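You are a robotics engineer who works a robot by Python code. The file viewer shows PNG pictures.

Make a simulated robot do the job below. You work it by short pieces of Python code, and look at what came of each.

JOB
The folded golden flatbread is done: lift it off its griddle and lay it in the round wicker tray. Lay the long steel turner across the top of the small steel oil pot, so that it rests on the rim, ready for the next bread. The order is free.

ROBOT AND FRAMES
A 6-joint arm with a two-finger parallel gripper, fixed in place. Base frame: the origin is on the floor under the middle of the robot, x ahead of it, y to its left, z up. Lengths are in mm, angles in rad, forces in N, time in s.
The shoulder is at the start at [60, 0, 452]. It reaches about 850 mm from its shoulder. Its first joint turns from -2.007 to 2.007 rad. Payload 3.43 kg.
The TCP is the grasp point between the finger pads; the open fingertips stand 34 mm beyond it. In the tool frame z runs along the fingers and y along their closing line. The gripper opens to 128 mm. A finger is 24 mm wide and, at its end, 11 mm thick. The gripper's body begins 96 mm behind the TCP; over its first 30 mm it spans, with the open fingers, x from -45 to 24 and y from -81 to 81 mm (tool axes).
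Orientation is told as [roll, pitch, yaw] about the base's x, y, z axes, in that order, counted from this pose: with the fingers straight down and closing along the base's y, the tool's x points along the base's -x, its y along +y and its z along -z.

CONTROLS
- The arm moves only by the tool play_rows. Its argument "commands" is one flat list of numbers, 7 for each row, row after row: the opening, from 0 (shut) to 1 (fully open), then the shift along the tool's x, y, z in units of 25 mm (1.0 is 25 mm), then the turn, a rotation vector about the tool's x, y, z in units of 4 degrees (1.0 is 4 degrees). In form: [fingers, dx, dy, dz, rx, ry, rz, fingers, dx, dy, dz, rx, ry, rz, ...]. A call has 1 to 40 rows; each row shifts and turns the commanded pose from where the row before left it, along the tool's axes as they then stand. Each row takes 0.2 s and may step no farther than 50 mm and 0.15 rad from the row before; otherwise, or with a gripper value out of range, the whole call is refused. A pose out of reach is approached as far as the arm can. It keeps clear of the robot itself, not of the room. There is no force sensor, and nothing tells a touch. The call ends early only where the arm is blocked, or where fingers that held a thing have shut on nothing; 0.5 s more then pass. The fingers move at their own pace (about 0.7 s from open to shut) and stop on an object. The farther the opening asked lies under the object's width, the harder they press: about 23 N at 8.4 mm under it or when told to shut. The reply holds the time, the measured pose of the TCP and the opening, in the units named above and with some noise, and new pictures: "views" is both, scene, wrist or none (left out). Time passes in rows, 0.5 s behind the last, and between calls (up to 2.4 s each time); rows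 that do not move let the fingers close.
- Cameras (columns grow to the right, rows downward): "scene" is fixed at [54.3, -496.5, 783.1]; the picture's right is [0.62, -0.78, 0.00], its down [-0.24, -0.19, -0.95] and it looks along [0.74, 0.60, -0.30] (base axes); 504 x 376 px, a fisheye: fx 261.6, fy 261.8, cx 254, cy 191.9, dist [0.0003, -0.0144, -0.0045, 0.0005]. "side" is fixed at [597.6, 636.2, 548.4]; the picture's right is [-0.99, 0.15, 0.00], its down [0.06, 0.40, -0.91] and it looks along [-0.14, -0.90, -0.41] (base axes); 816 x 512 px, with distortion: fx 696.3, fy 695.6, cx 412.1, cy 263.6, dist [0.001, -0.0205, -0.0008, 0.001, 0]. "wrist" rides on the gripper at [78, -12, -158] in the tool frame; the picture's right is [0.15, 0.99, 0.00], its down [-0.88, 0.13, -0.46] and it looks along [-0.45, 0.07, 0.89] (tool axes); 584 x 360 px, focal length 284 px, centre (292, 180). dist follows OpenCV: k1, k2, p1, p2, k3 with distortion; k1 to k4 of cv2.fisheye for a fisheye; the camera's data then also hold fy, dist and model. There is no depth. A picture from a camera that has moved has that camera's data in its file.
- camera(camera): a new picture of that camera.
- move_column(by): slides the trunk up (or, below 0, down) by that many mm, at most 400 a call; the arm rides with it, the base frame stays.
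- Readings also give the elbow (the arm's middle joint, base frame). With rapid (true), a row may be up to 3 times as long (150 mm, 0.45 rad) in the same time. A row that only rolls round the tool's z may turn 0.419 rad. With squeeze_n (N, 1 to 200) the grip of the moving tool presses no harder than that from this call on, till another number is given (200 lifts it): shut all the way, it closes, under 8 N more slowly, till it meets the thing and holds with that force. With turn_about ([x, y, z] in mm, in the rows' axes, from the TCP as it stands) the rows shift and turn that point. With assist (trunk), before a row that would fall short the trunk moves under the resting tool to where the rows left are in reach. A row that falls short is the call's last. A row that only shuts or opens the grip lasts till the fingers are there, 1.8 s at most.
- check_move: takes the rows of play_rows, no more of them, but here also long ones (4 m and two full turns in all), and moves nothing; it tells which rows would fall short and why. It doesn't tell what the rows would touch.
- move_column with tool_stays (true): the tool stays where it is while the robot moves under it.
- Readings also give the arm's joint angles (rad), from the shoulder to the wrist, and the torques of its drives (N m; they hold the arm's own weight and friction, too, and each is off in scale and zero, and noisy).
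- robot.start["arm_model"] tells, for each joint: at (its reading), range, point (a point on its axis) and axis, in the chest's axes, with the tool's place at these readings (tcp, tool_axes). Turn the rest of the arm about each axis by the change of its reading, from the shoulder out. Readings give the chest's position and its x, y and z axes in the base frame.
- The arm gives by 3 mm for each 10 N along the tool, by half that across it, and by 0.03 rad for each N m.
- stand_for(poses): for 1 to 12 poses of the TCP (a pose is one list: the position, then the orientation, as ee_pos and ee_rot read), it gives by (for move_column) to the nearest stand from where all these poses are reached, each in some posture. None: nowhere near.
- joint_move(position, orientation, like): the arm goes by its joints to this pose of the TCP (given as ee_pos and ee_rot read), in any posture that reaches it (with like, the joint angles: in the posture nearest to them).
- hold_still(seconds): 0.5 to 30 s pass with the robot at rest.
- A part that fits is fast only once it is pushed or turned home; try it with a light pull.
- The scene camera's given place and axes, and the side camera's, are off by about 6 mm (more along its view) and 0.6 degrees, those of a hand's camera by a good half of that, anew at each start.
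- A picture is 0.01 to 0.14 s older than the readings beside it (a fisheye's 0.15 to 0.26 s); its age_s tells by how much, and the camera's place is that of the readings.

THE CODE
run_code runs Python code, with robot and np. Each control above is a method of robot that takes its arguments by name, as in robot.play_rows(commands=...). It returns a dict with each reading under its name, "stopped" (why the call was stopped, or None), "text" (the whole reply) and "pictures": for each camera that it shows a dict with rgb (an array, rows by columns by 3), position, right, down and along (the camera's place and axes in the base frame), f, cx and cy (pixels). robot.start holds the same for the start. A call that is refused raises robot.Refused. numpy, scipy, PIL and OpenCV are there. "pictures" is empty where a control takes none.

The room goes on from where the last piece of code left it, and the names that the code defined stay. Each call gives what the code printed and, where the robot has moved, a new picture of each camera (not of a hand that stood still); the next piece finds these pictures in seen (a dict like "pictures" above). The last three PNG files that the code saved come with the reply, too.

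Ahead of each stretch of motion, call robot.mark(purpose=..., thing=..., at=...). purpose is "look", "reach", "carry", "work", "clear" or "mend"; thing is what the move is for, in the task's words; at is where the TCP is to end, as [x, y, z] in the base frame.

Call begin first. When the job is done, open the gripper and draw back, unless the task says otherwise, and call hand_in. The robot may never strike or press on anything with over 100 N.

Request:
begin()

```text
The code runs in /workdir/runs/start0.
clock: 0.0
ee_pos: [411.7, -245.7, 351.6]
ee_rot: [-0.001, 0.0, 0.0]
finger_gap: 128.0
joint angles: [0.611, 0.391, 0.0, 1.667, 0.0, 1.084, -0.611]
joint torques: [0.72, -9.78, 0.39, -9.47, 0.08, 0.11, -0.04]
elbow: [179.2, -81.6, 715.3]
trunk travel left (down, up): [-132.0, 858.0]
chest position: [-0.2, 0.3, 453.1]
chest axes: [[1.0, 0.0, 0.0], [0.0, 1.0, 0.0], [0.0, 0.0, 1.0]]
at 0 s; pictures: scene, wrist, side
```

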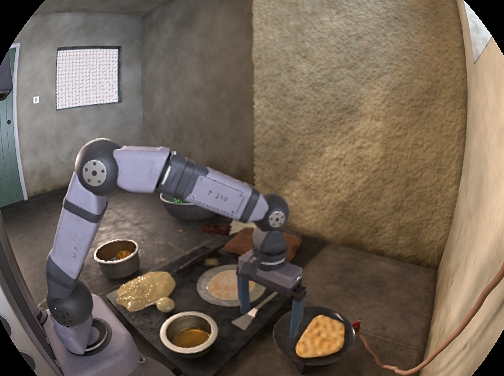

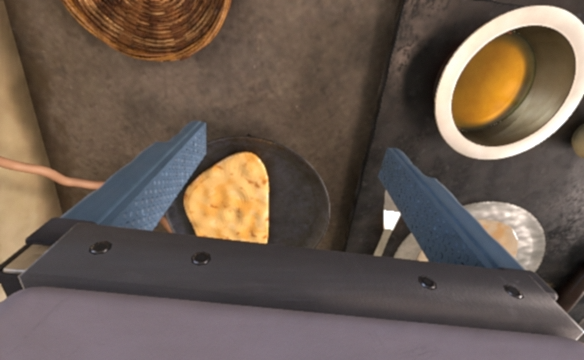

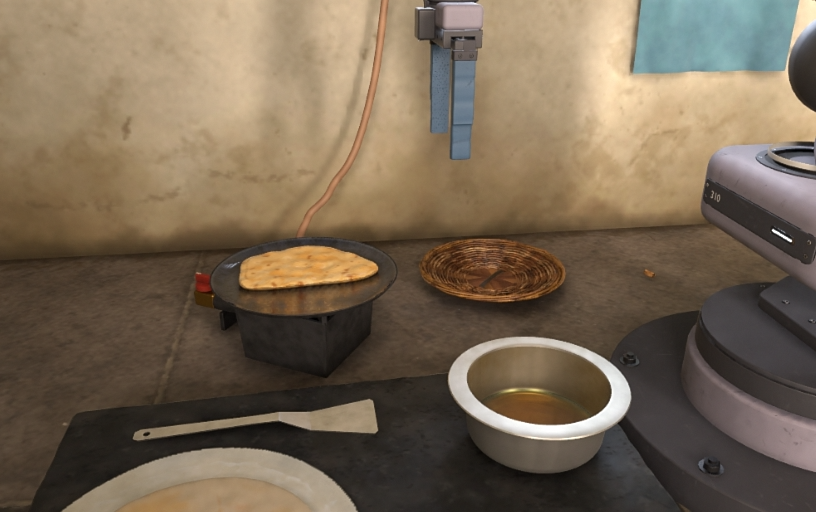

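```python
import cv2
from PIL import Image
S=robot.start
print(S.keys())
for k,v in S.items():
    if k not in('pictures',): print(k,v)
for k,p in S['pictures'].items():
    print(k,{a:b for a,b in p.items() if a!='rgb'},p['rgb'].shape)
P0=S['pictures']
def up(p,name,box=None,s=2):
    im=Image.fromarray(p['rgb'])
    if box: im=im.crop(box)
    im=im.resize((int(im.width*s),int(im.height*s)),Image.BICUBIC); im.save(name)
up(P0['scene'],'scene.png',(130,200,420,376),5)
up(P0['wrist'],'wrist.png',None,2.5)
up(P0['side'],'side.png',(100,200,660,512),3)
```

```text
dict_keys(['stopped', 'text', 'clock', 'ee_pos', 'ee_rot', 'finger_gap', 'joint angles', 'joint torques', 'elbow', 'trunk travel left (down, up)', 'chest position', 'chest axes', 'pictures', 'arm_model'])
stopped None
text clock: 0.0
ee_pos: [411.7, -245.7, 351.6]
ee_rot: [-0.001, 0.0, 0.0]
finger_gap: 128.0
joint angles: [0.611, 0.391, 0.0, 1.667, 0.0, 1.084, -0.611]
joint torques: [0.72, -9.78, 0.39, -9.47, 0.08, 0.11, -0.04]
elbow: [179.2, -81.6, 715.3]
trunk travel left (down, up): [-132.0, 858.0]
chest position: [-0.2, 0.3, 453.1]
chest axes: [[1.0, 0.0, 0.0], [0.0, 1.0, 0.0], [0.0, 0.0, 1.0]]
clock 0.0
ee_pos [411.7, -245.7, 351.6]
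ee_rot [-0.001, 0.0, 0.0]
finger_gap 128.0
joint angles [0.611, 0.391, 0.0, 1.667, 0.0, 1.084, -0.611]
joint torques [0.72, -9.78, 0.39, -9.47, 0.08, 0.11, -0.04]
elbow [179.2, -81.6, 715.3]
trunk travel left (down, up) [-132.0, 858.0]
chest position [-0.2, 0.3, 453.1]
chest axes [[1.0, 0.0, 0.0], [0.0, 1.0, 0.0], [0.0, 0.0, 1.0]]
arm_model {'at': [0.61034, 0.3906, 0.0, 1.66731, 0.0, 1.0835, -0.61052], 'range': [[-1.95477, 1.95477], [-0.31416, 2.70526], [0.0, 0.0], [0.03491, 2.56563], [-2.86234, 2.86234], [-2.00713, 2.00713], [-3.00197, 3.00197]], 'point': [[60.0, 0.0, -100.0], [60.0, 0.0, 0.0], [87.8, -19.4, 82.4], [179.2, -83.4, 261.3], [262.8, -141.9, 246.8], [412.0, -246.2, 150.4], [412.0, -246.2, 80.4]], 'axis': [[0.0, 0.0, -1.0], [0.5732, 0.8194, 0.0], [0.0, 0.0, 0.0], [0.5732, 0.8194, 0.0], [0.7241, -0.5065, -0.4682], [0.5732, 0.8194, 0.0], [0.0, -0.0001, -1.0]], 'slides': [False, False, False, False, False, False, False], 'tcp': [412.0, -246.2, -100.6], 'tool_axes': [[-1.0, -0.0001, 0.0], [-0.0001, 1.0, -0.0001], [0.0, -0.0001, -1.0]]}
scene {'position': array([  54.3, -496.5,  783.1]), 'right': array([ 0.6246, -0.7809,  0.    ]), 'down': array([-0.2365, -0.1892, -0.953 ]), 'along': array([ 0.7443,  0.5953, -0.3029]), 'f': 261.6, 'cx': 254.0, 'cy': 191.9, 'fy': 261.8, 'dist': array([ 0.0003, -0.0144, -0.0045,  0.0005]), 'model': 'fisheye', 'age_s': 0.218} (376, 504, 3)
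wrist {'position': array([ 335.6, -257.3,  510.7]), 'right': array([-1.477e-01,  9.890e-01, -8.000e-04]), 'down': array([0.8806, 0.1319, 0.4551]), 'along': array([ 0.4503,  0.0665, -0.8904]), 'f': 284.5, 'cx': 292.0, 'cy': 180.0, 'age_s': 0.029} (360, 584, 3)
side {'position': array([597.6, 636.2, 548.4]), 'right': array([-0.988 ,  0.1546,  0.    ]), 'down': array([ 0.0632,  0.4041, -0.9125]), 'along': array([-0.1411, -0.9015, -0.409 ]), 'f': 696.3, 'cx': 412.1, 'cy': 263.6, 'fy': 695.6, 'dist': array([ 0.001 , -0.0205, -0.0008,  0.001 ,  0.    ]), 'model': 'radial', 'age_s': 0.043} (512, 816, 3)
at 0 s; pictures: scene.png, wrist.png, side.png
```

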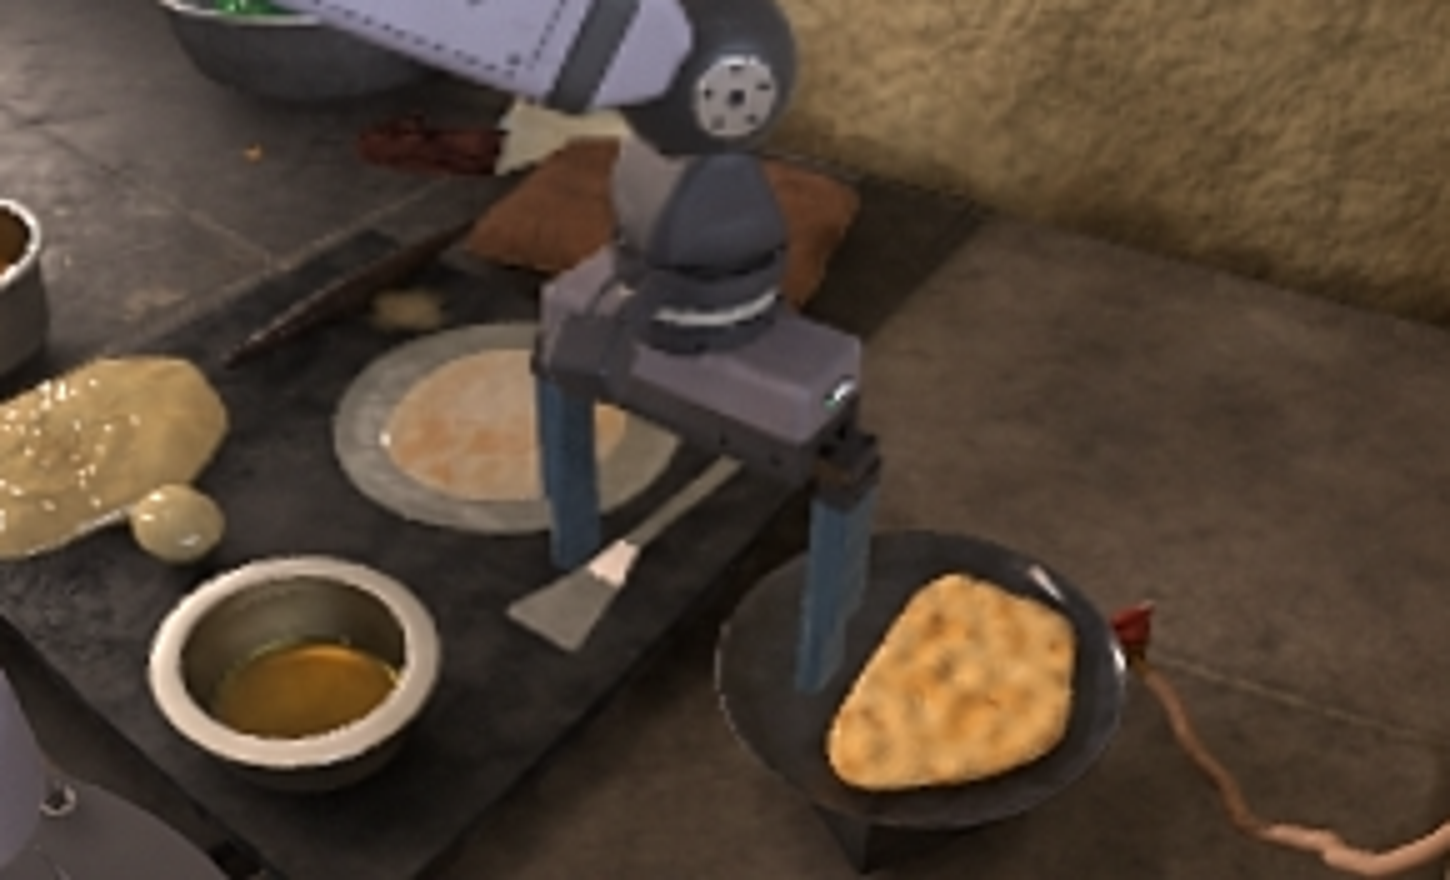

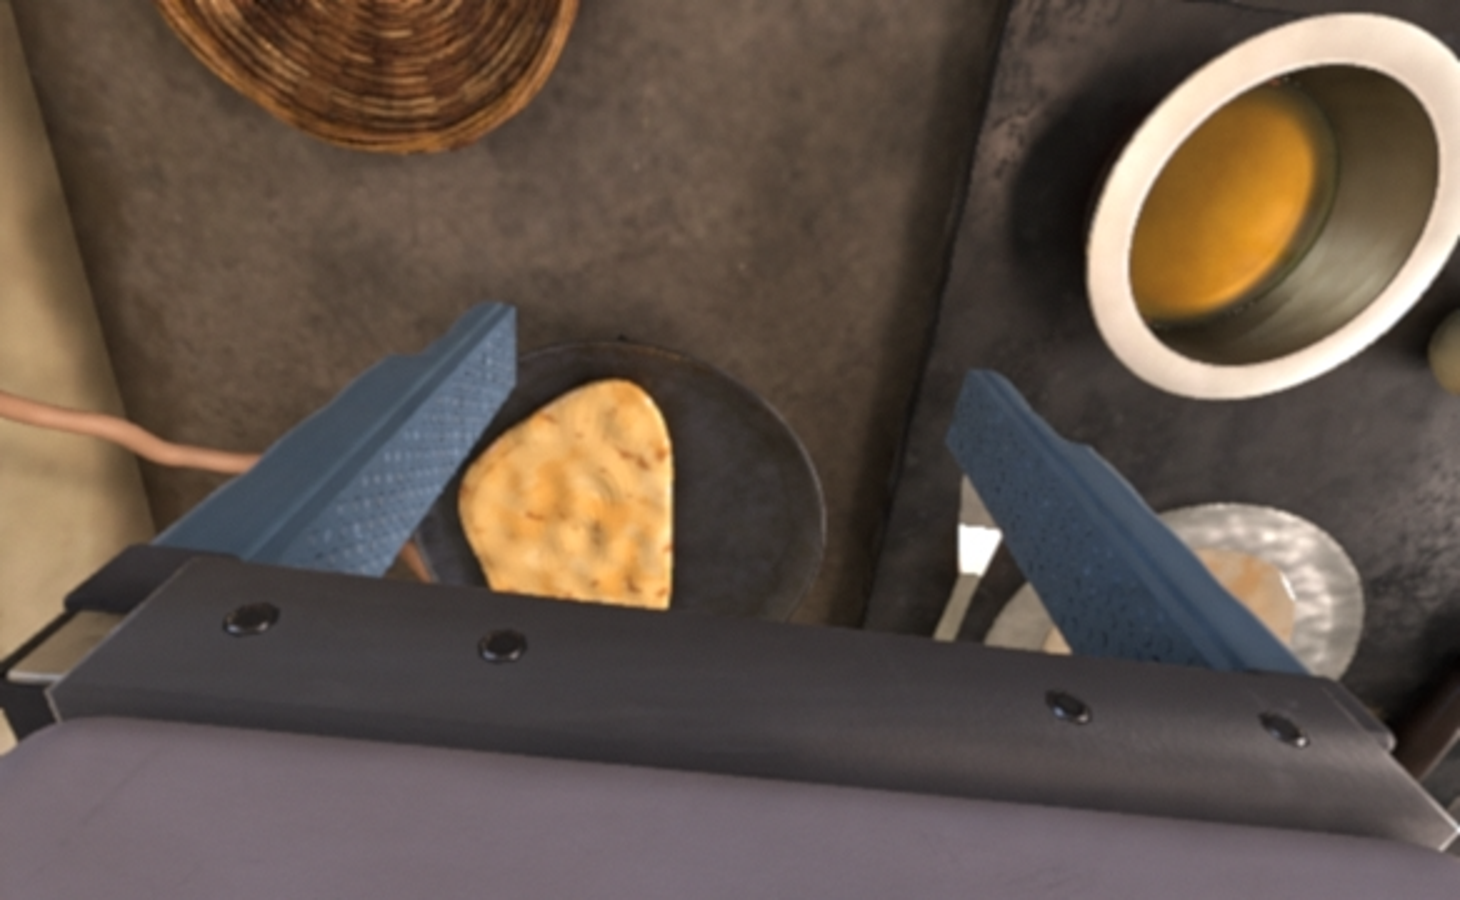

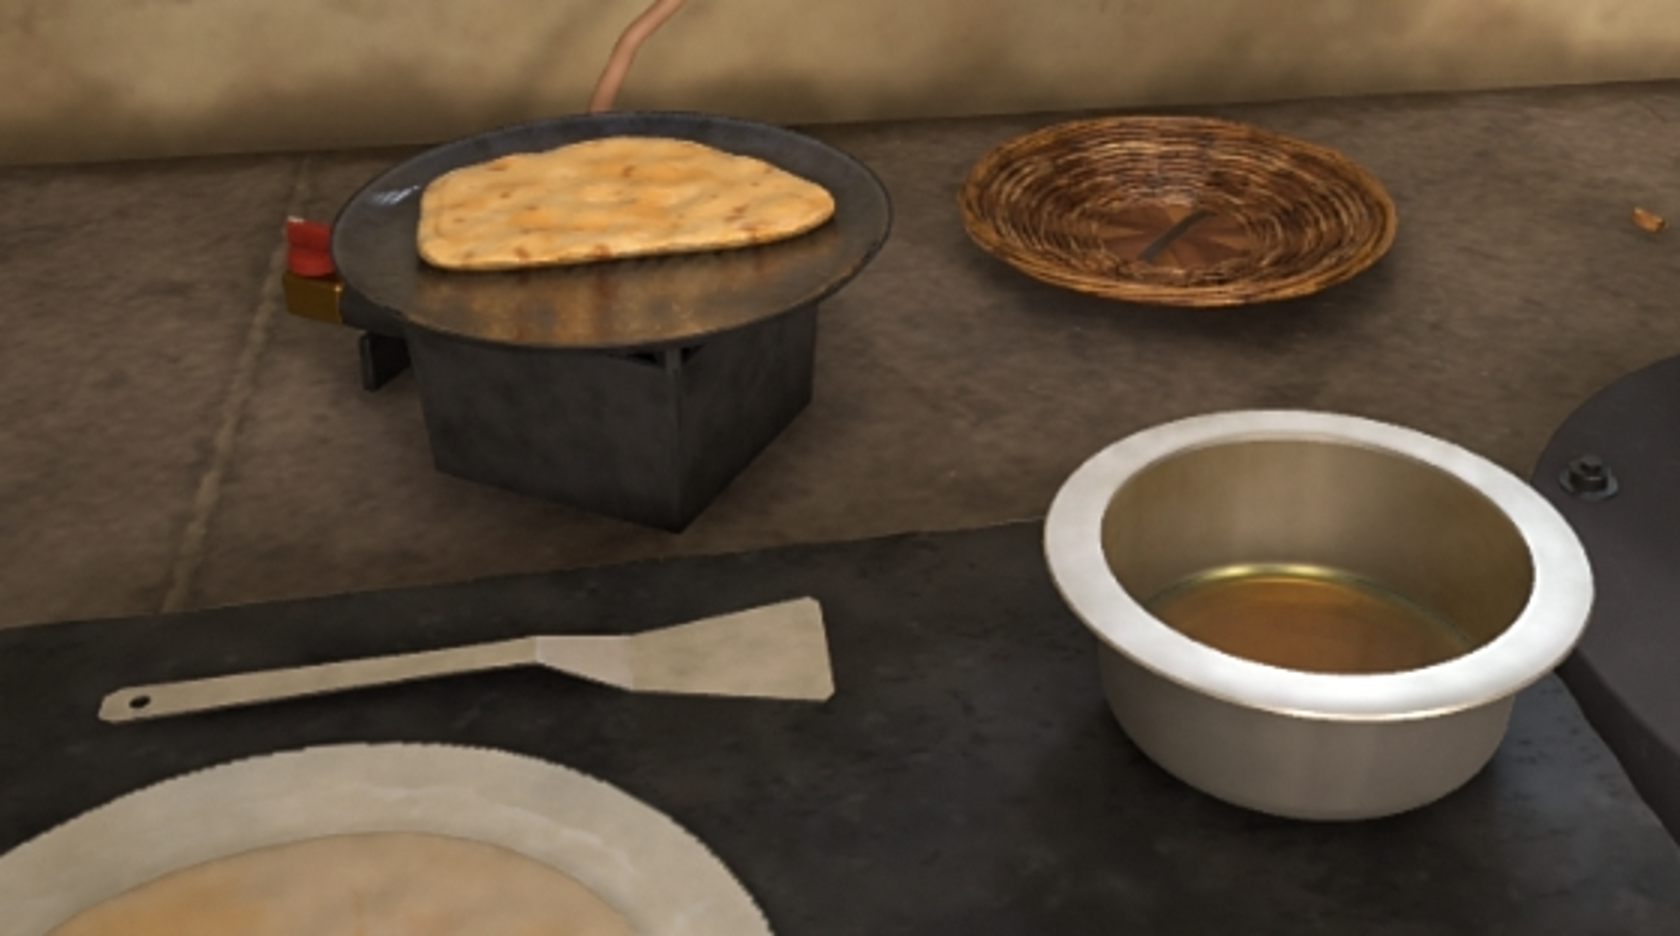

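```python
from scipy.spatial.transform import Rotation as Rot
from scipy.optimize import least_squares
from PIL import ImageDraw
def Kof(p): return np.array([[p['f'],0,p['cx']],[0,p.get('fy',p['f']),p['cy']],[0,0,1.]])
def Rof(p): return np.array([p['right'],p['down'],p['along']],float)
def proj(p,X):
    X=np.atleast_2d(np.array(X,float)); c=(X-p['position'])@Rof(p).T
    if p.get('model')=='fisheye':
        return cv2.fisheye.projectPoints(c.reshape(-1,1,3),np.zeros(3),np.zeros(3),Kof(p),np.array(p['dist'],float))[0].reshape(-1,2)
    d=np.array(p.get('dist',np.zeros(5)),float)
    return cv2.projectPoints(c.reshape(-1,1,3),np.zeros(3),np.zeros(3),Kof(p),d)[0].reshape(-1,2)
def ray(p,uv):
    uv=np.array(uv,float).reshape(-1,1,2)
    if p.get('model')=='fisheye': n=cv2.fisheye.undistortPoints(uv,Kof(p),np.array(p['dist'],float))
    else: n=cv2.undistortPoints(uv,Kof(p),np.array(p.get('dist',np.zeros(5)),float))
    n=n.reshape(-1,2); d=np.c_[n,np.ones(len(n))]@Rof(p)
    return d/np.linalg.norm(d,axis=1,keepdims=True)
def onz(p,uv,z):
    d=ray(p,uv); t=(z-p['position'][2])/d[:,2]; return p['position']+d*t[:,None]
def tri(obs):
    A=np.zeros((3,3));b=np.zeros(3)
    for p,uv in obs:
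        d=ray(p,uv)[0];M=np.eye(3)-np.outer(d,d);A+=M;b+=M@p['position']
    X=np.linalg.solve(A,b)
    e=[np.linalg.norm(np.cross(X-p['position'],ray(p,uv)[0])) for p,uv in obs]
    return X.round(1),np.round(e,1)
def avg(cam,n=8):
    ps=[robot.camera(camera=cam)['pictures'][cam] for i in range(n)]
    q=dict(ps[-1]); q['rgb']=np.mean([p['rgb'] for p in ps],0).round().astype(np.uint8)
    for k in('position','right','down','along'): q[k]=np.mean([p[k] for p in ps],0)
    return q
np.set_printoptions(suppress=True,precision=3,linewidth=150)
A0={c:avg(c) for c in('scene','side','wrist')}
r=robot.camera(camera='side');print(r['text'])
def grid(p,name,box,s,step=10,gamma=1.0,pts=None):
    a=(255*(p['rgb']/255.)**gamma).astype(np.uint8)
    im=Image.fromarray(a).crop(box); im=im.resize((int(im.width*s),int(im.height*s)),Image.BICUBIC)
    d=ImageDraw.Draw(im)
    for x in range((box[0]//step+1)*step,box[2],step):
        X=(x-box[0]+.5)*s; d.line([(X,0),(X,8)],fill='yellow'); d.text((X-8,9),str(x),fill='yellow')
        for y in range((box[1]//step+1)*step,box[3],step):
            Y=(y-box[1]+.5)*s; d.point([(X,Y),(X+1,Y),(X,Y+1),(X+1,Y+1)],fill='cyan')
    for y in range((box[1]//step+1)*step,box[3],step):
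        Y=(y-box[1]+.5)*s; d.line([(0,Y),(8,Y)],fill='yellow'); d.text((10,Y-5),str(y),fill='yellow')
    if pts is not None:
        for u,v in pts:
            X=(u-box[0]+.5)*s;Y=(v-box[1]+.5)*s; d.ellipse([X-1.5,Y-1.5,X+1.5,Y+1.5],fill='red')
    im.save(name)
grid(A0['side'],'a.png',(190,220,410,390),7,gamma=.7)
grid(A0['scene'],'b.png',(220,280,370,376),10,gamma=.7)
grid(A0['side'],'c.png',(120,380,400,470),6,gamma=.6)
```

```text
taken
at 0 s; pictures: a.png, b.png, c.png
```

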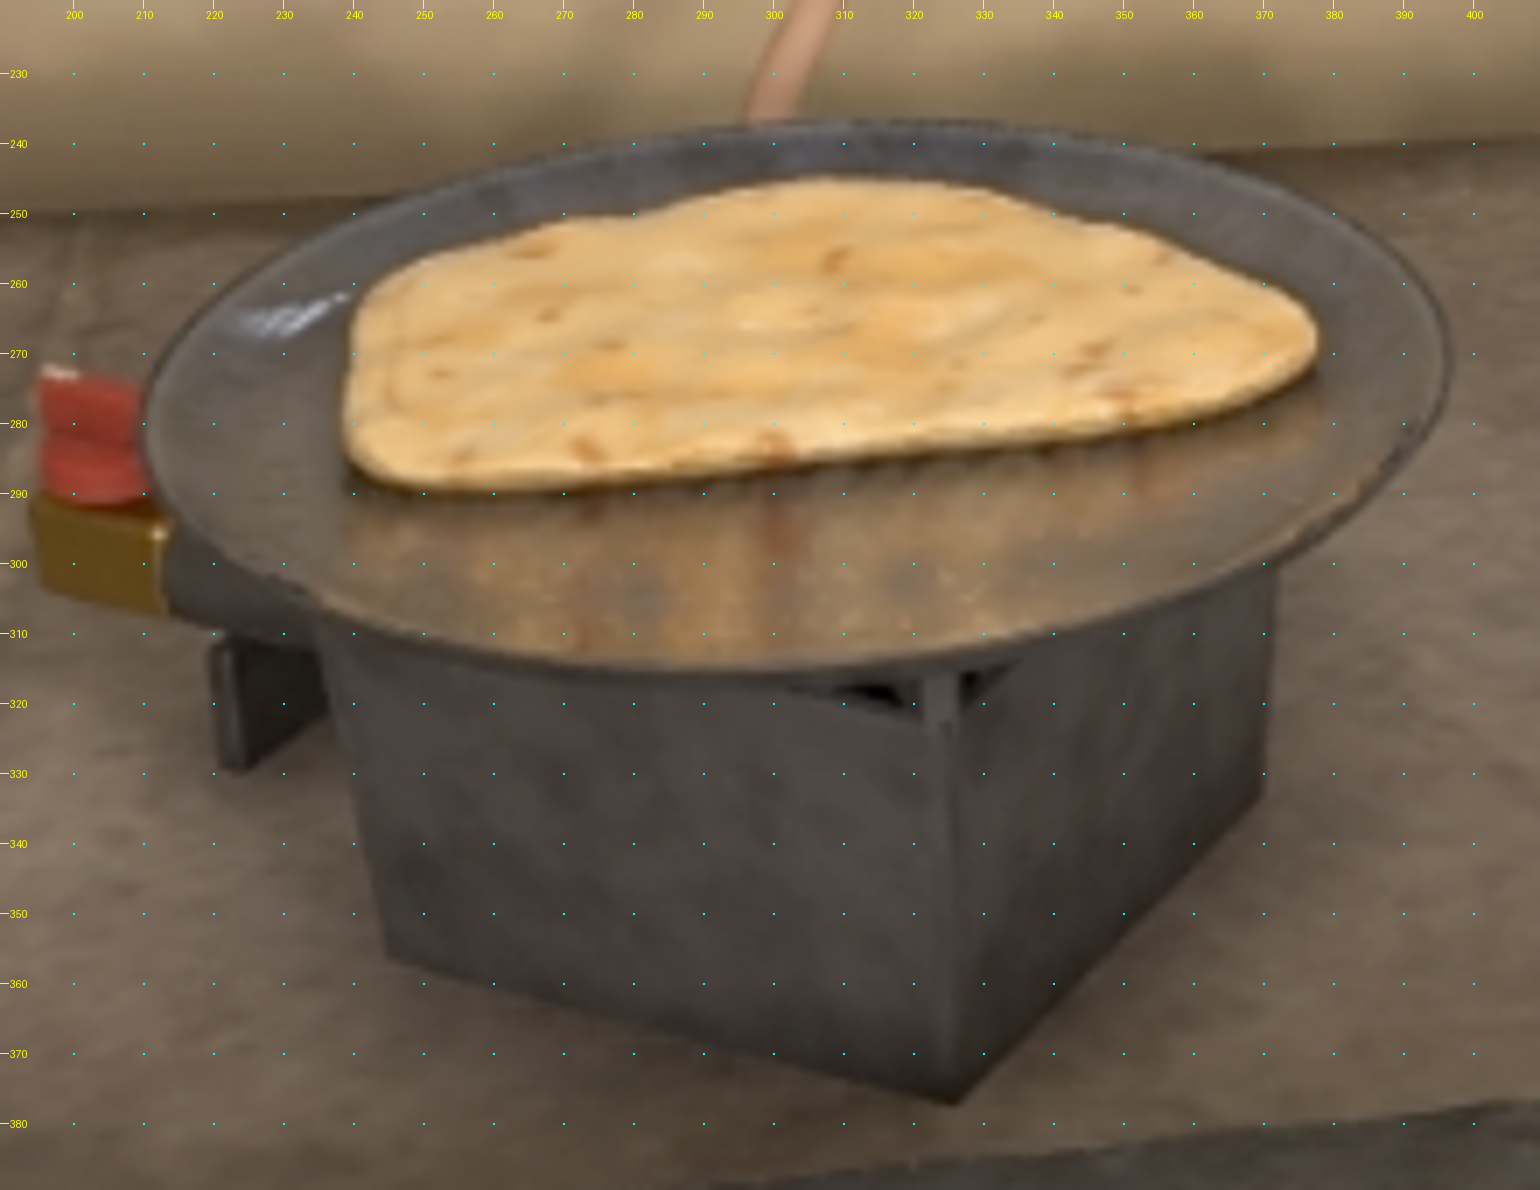

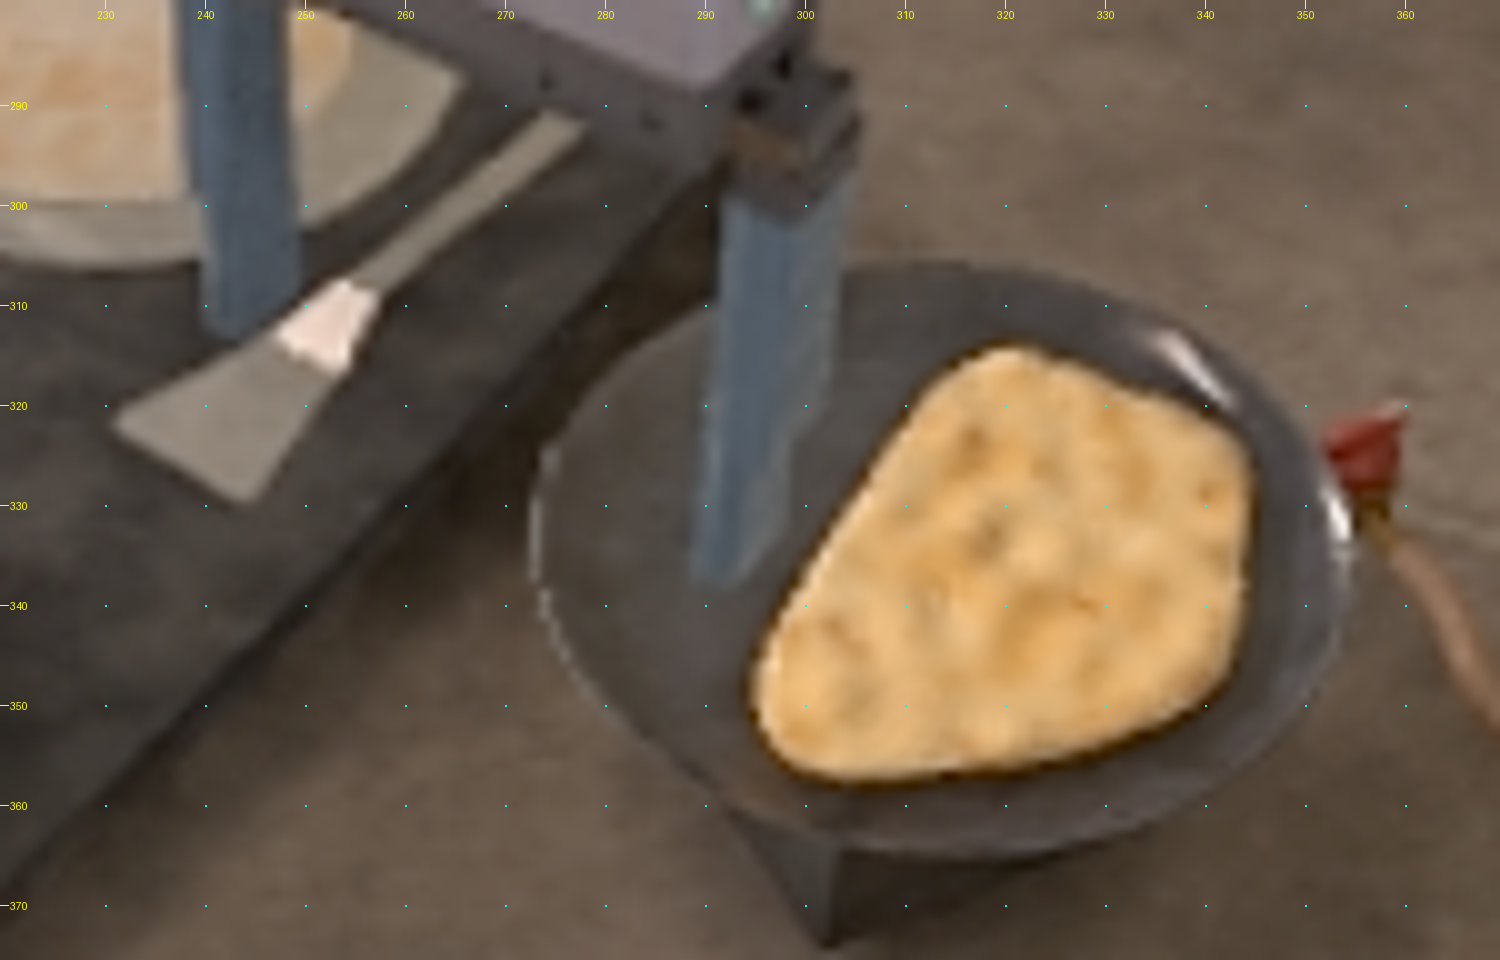

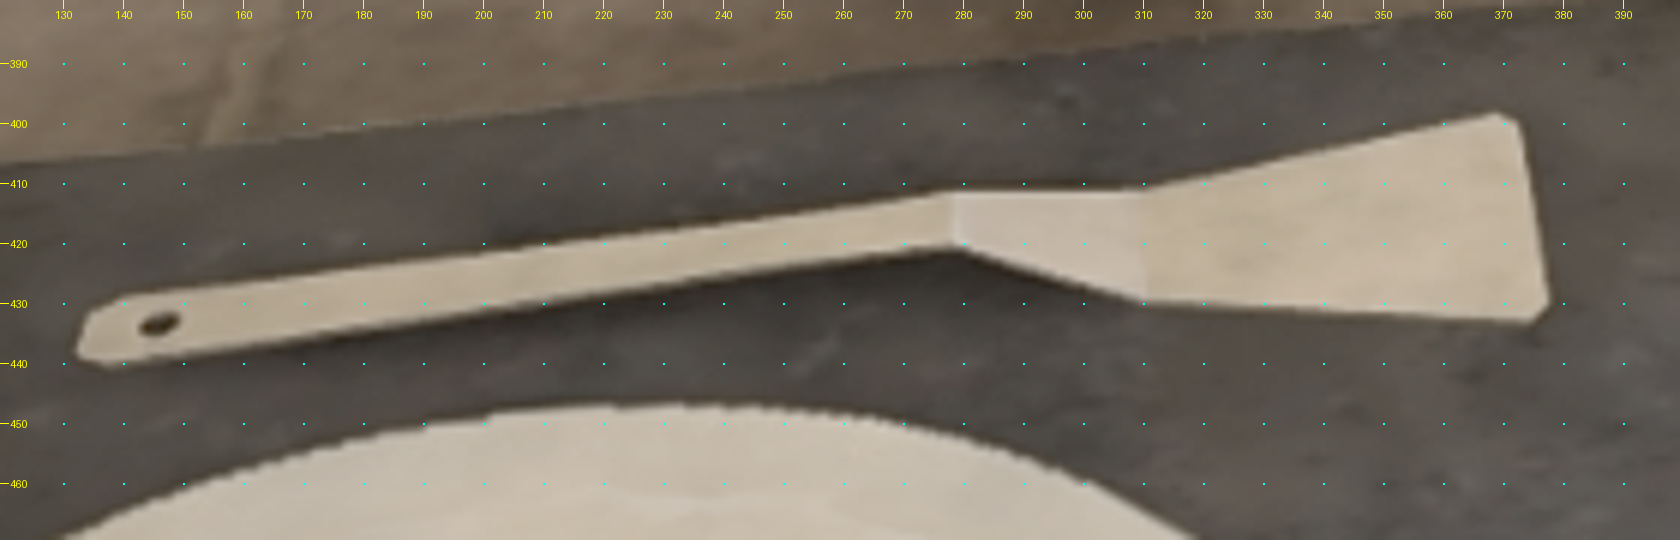

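```python
sc,sd,wr=A0['scene'],A0['side'],A0['wrist']
print('blade tip +y',tri([(sc,(230.5,322)),(sd,(376.5,432))]))
print('blade tip -y',tri([(sc,(244.3,329.8)),(sd,(371,398.7))]))
print('blade root +y',tri([(sc,(246.8,313)),(sd,(310,429.4)),(wr,(400,211.5))]))
print('blade root -y',tri([(sc,(254,317)),(sd,(309,411)),(wr,(383,209.5))]))
print('neck +y',tri([(sc,(253.8,307.3)),(sd,(278.5,420.5)),(wr,(392,229.5))]))
print('neck -y',tri([(sc,(257.7,309.2)),(sd,(278,411.3)),(wr,(383,228.5))]))
print('stove corner',onz(sd,[(326,377.5),(245,356),(370,333)],0), onz(sc,[(302,374.5)],0),tri([(sc,(302,374.5)),(sd,(370,333))]))
grid(wr,'a.png',(160,110,420,270),6,gamma=.7)
grid(sd,'b.png',(400,0,500,170),7,gamma=.7)
grid(sd,'c.png',(405,225,645,480),5,gamma=.7)
```

```text
blade tip +y (array([540.5,   4.9,  59.2]), array([1.6, 1.6]))
blade tip -y (array([541.1, -60.1,  59.4]), array([2.7, 2.7]))
blade root +y (array([610.5, -10.5,  58.7]), array([7.3, 1.9, 9.1]))
blade root -y (array([610.8, -44.9,  58.7]), array([7.1, 2.1, 9.1]))
neck +y (array([645.2, -18. ,  69.2]), array([6.6, 1.4, 7.9]))
neck -y (array([646.1, -36. ,  68.7]), array([6.8, 1.5, 8.2]))
stove corner [[ 589.282 -202.733    0.   ]
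 [ 705.818 -278.804    0.   ]
 [ 515.324 -318.443    0.   ]] [[ 532.173 -316.155    0.   ]] (array([ 521.3, -316. ,    5.6]), array([6.7, 6.7]))
at 0 s; pictures: a.png, b.png, c.png
```

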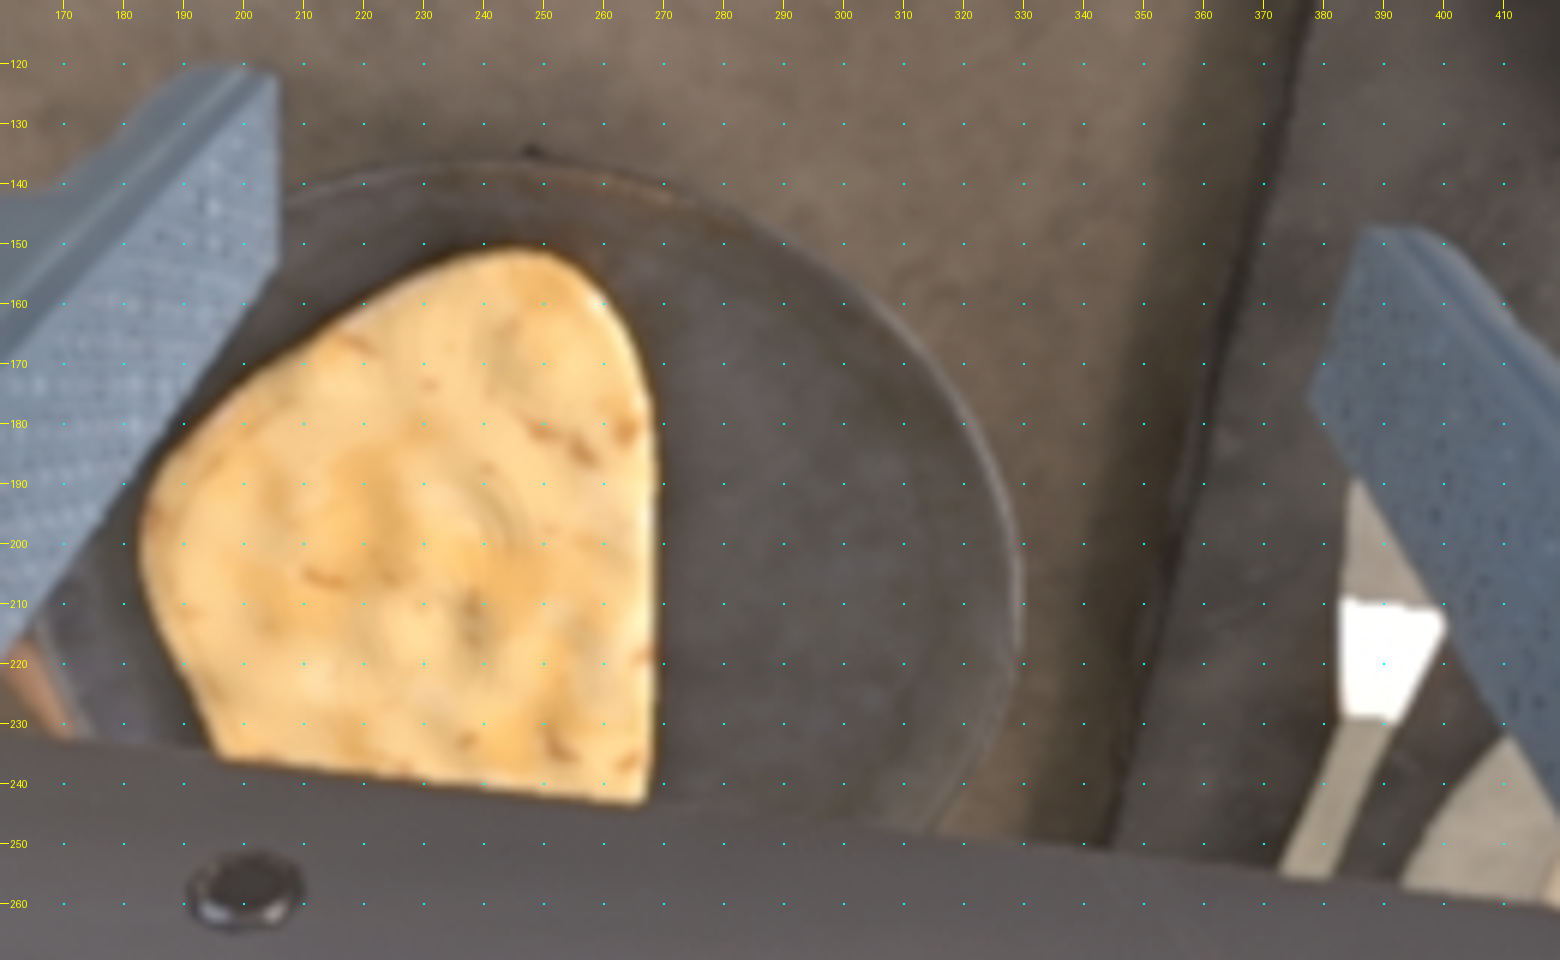

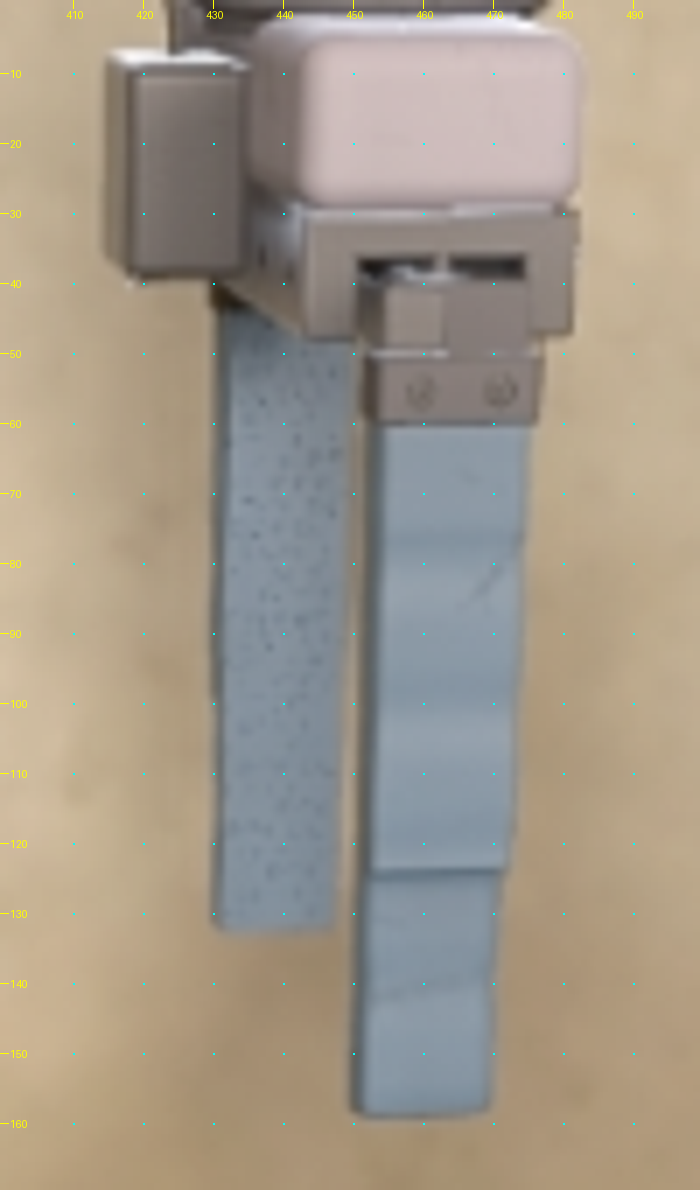

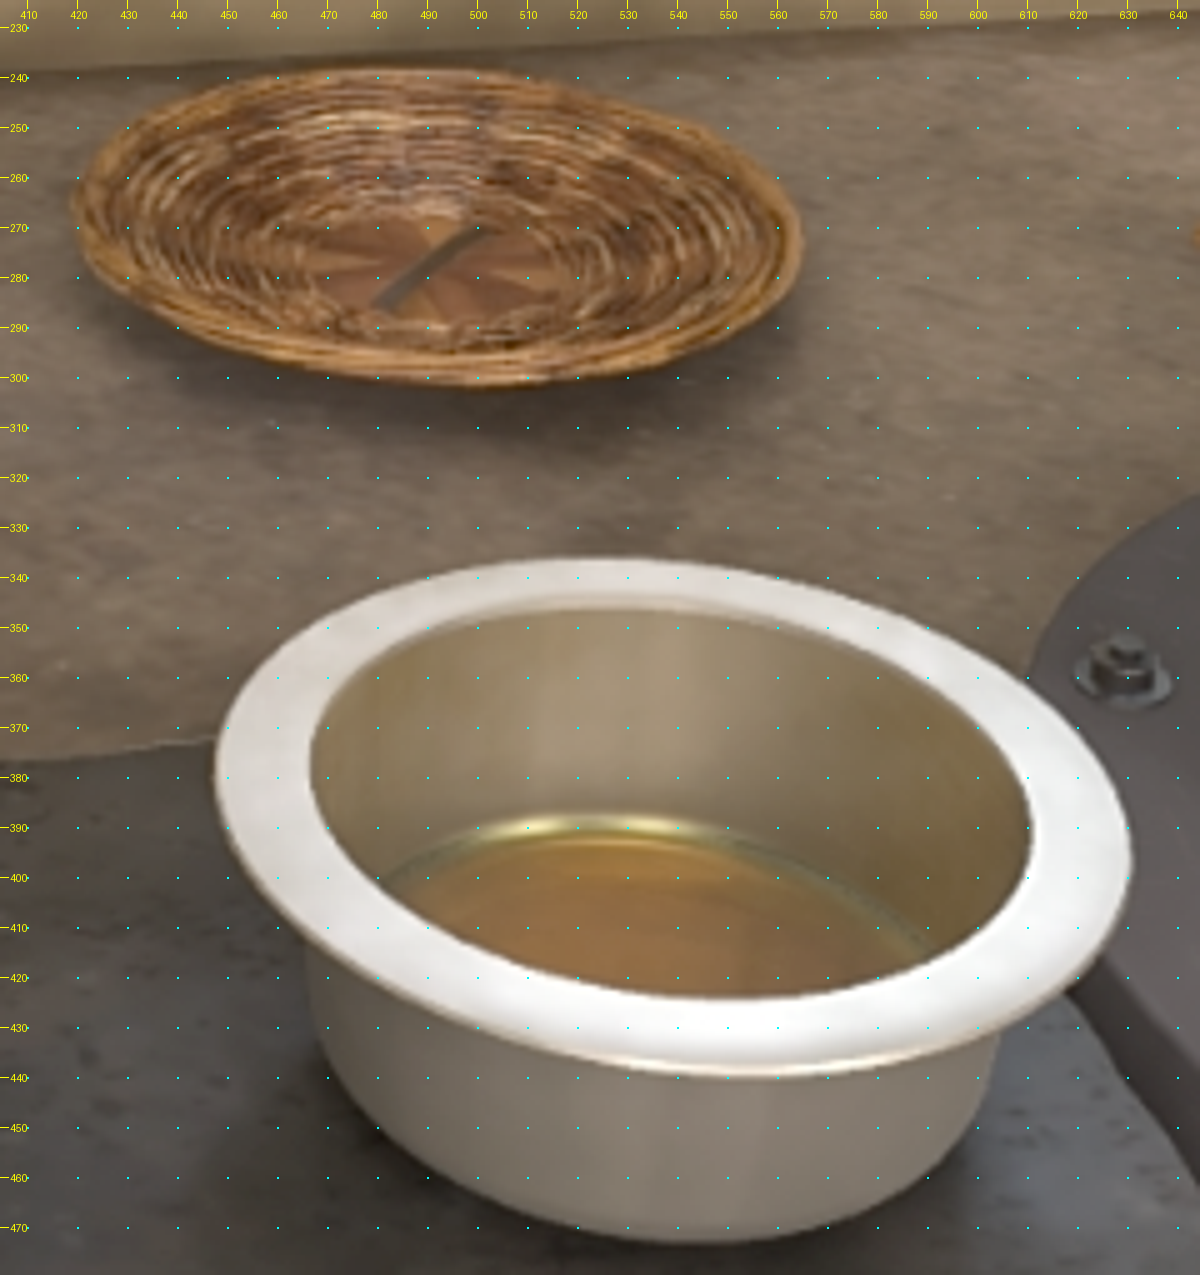

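```python
R0=np.diag([-1.,1,-1])
def Rt(rpy): return Rot.from_euler('xyz',rpy).as_matrix()@R0
def rpy_of(R): return Rot.from_matrix(R@R0.T).as_euler('xyz')
T0=np.array([411.8,-246.0,352.0]);Rs=Rt([0,0,0])
tips=np.array([[12,-64,34],[-12,-64,34],[12,64,34],[-12,64,34],[12,-75,34],[-12,-75,34],[12,75,34],[-12,75,34]])
W=T0+tips@Rs.T
for p in(sc,sd,wr): print(proj(p,W).round(1).tolist())
print(wr['position'],Rof(wr))
grid(sc,'a.png',(150,240,320,370),9,gamma=.7,pts=proj(sc,W))
grid(wr,'b.png',(420,0,584,170),7,gamma=.8)
grid(wr,'c.png',(40,0,260,100),7,gamma=.7)
```

```text
[[285.9, 340.2], [291.7, 333.8], [241.7, 316.4], [248.0, 311.4], [290.0, 342.2], [295.8, 335.8], [238.3, 314.5], [244.7, 309.5]]
[[447.2, 131.8], [430.4, 132.5], [468.0, 156.0], [448.9, 156.8], [445.7, 130.0], [429.0, 130.6], [470.0, 158.4], [450.7, 159.2]]
[[203.3, 125.0], [203.0, 156.8], [382.2, 150.6], [373.0, 179.9], [187.1, 122.6], [187.8, 154.7], [396.9, 152.7], [387.0, 181.8]]
[ 335.6 -257.3  510.7] [[-0.148  0.989 -0.001]
 [ 0.881  0.132  0.455]
 [ 0.45   0.067 -0.89 ]]
at 0 s; pictures: a.png, b.png, c.png
```

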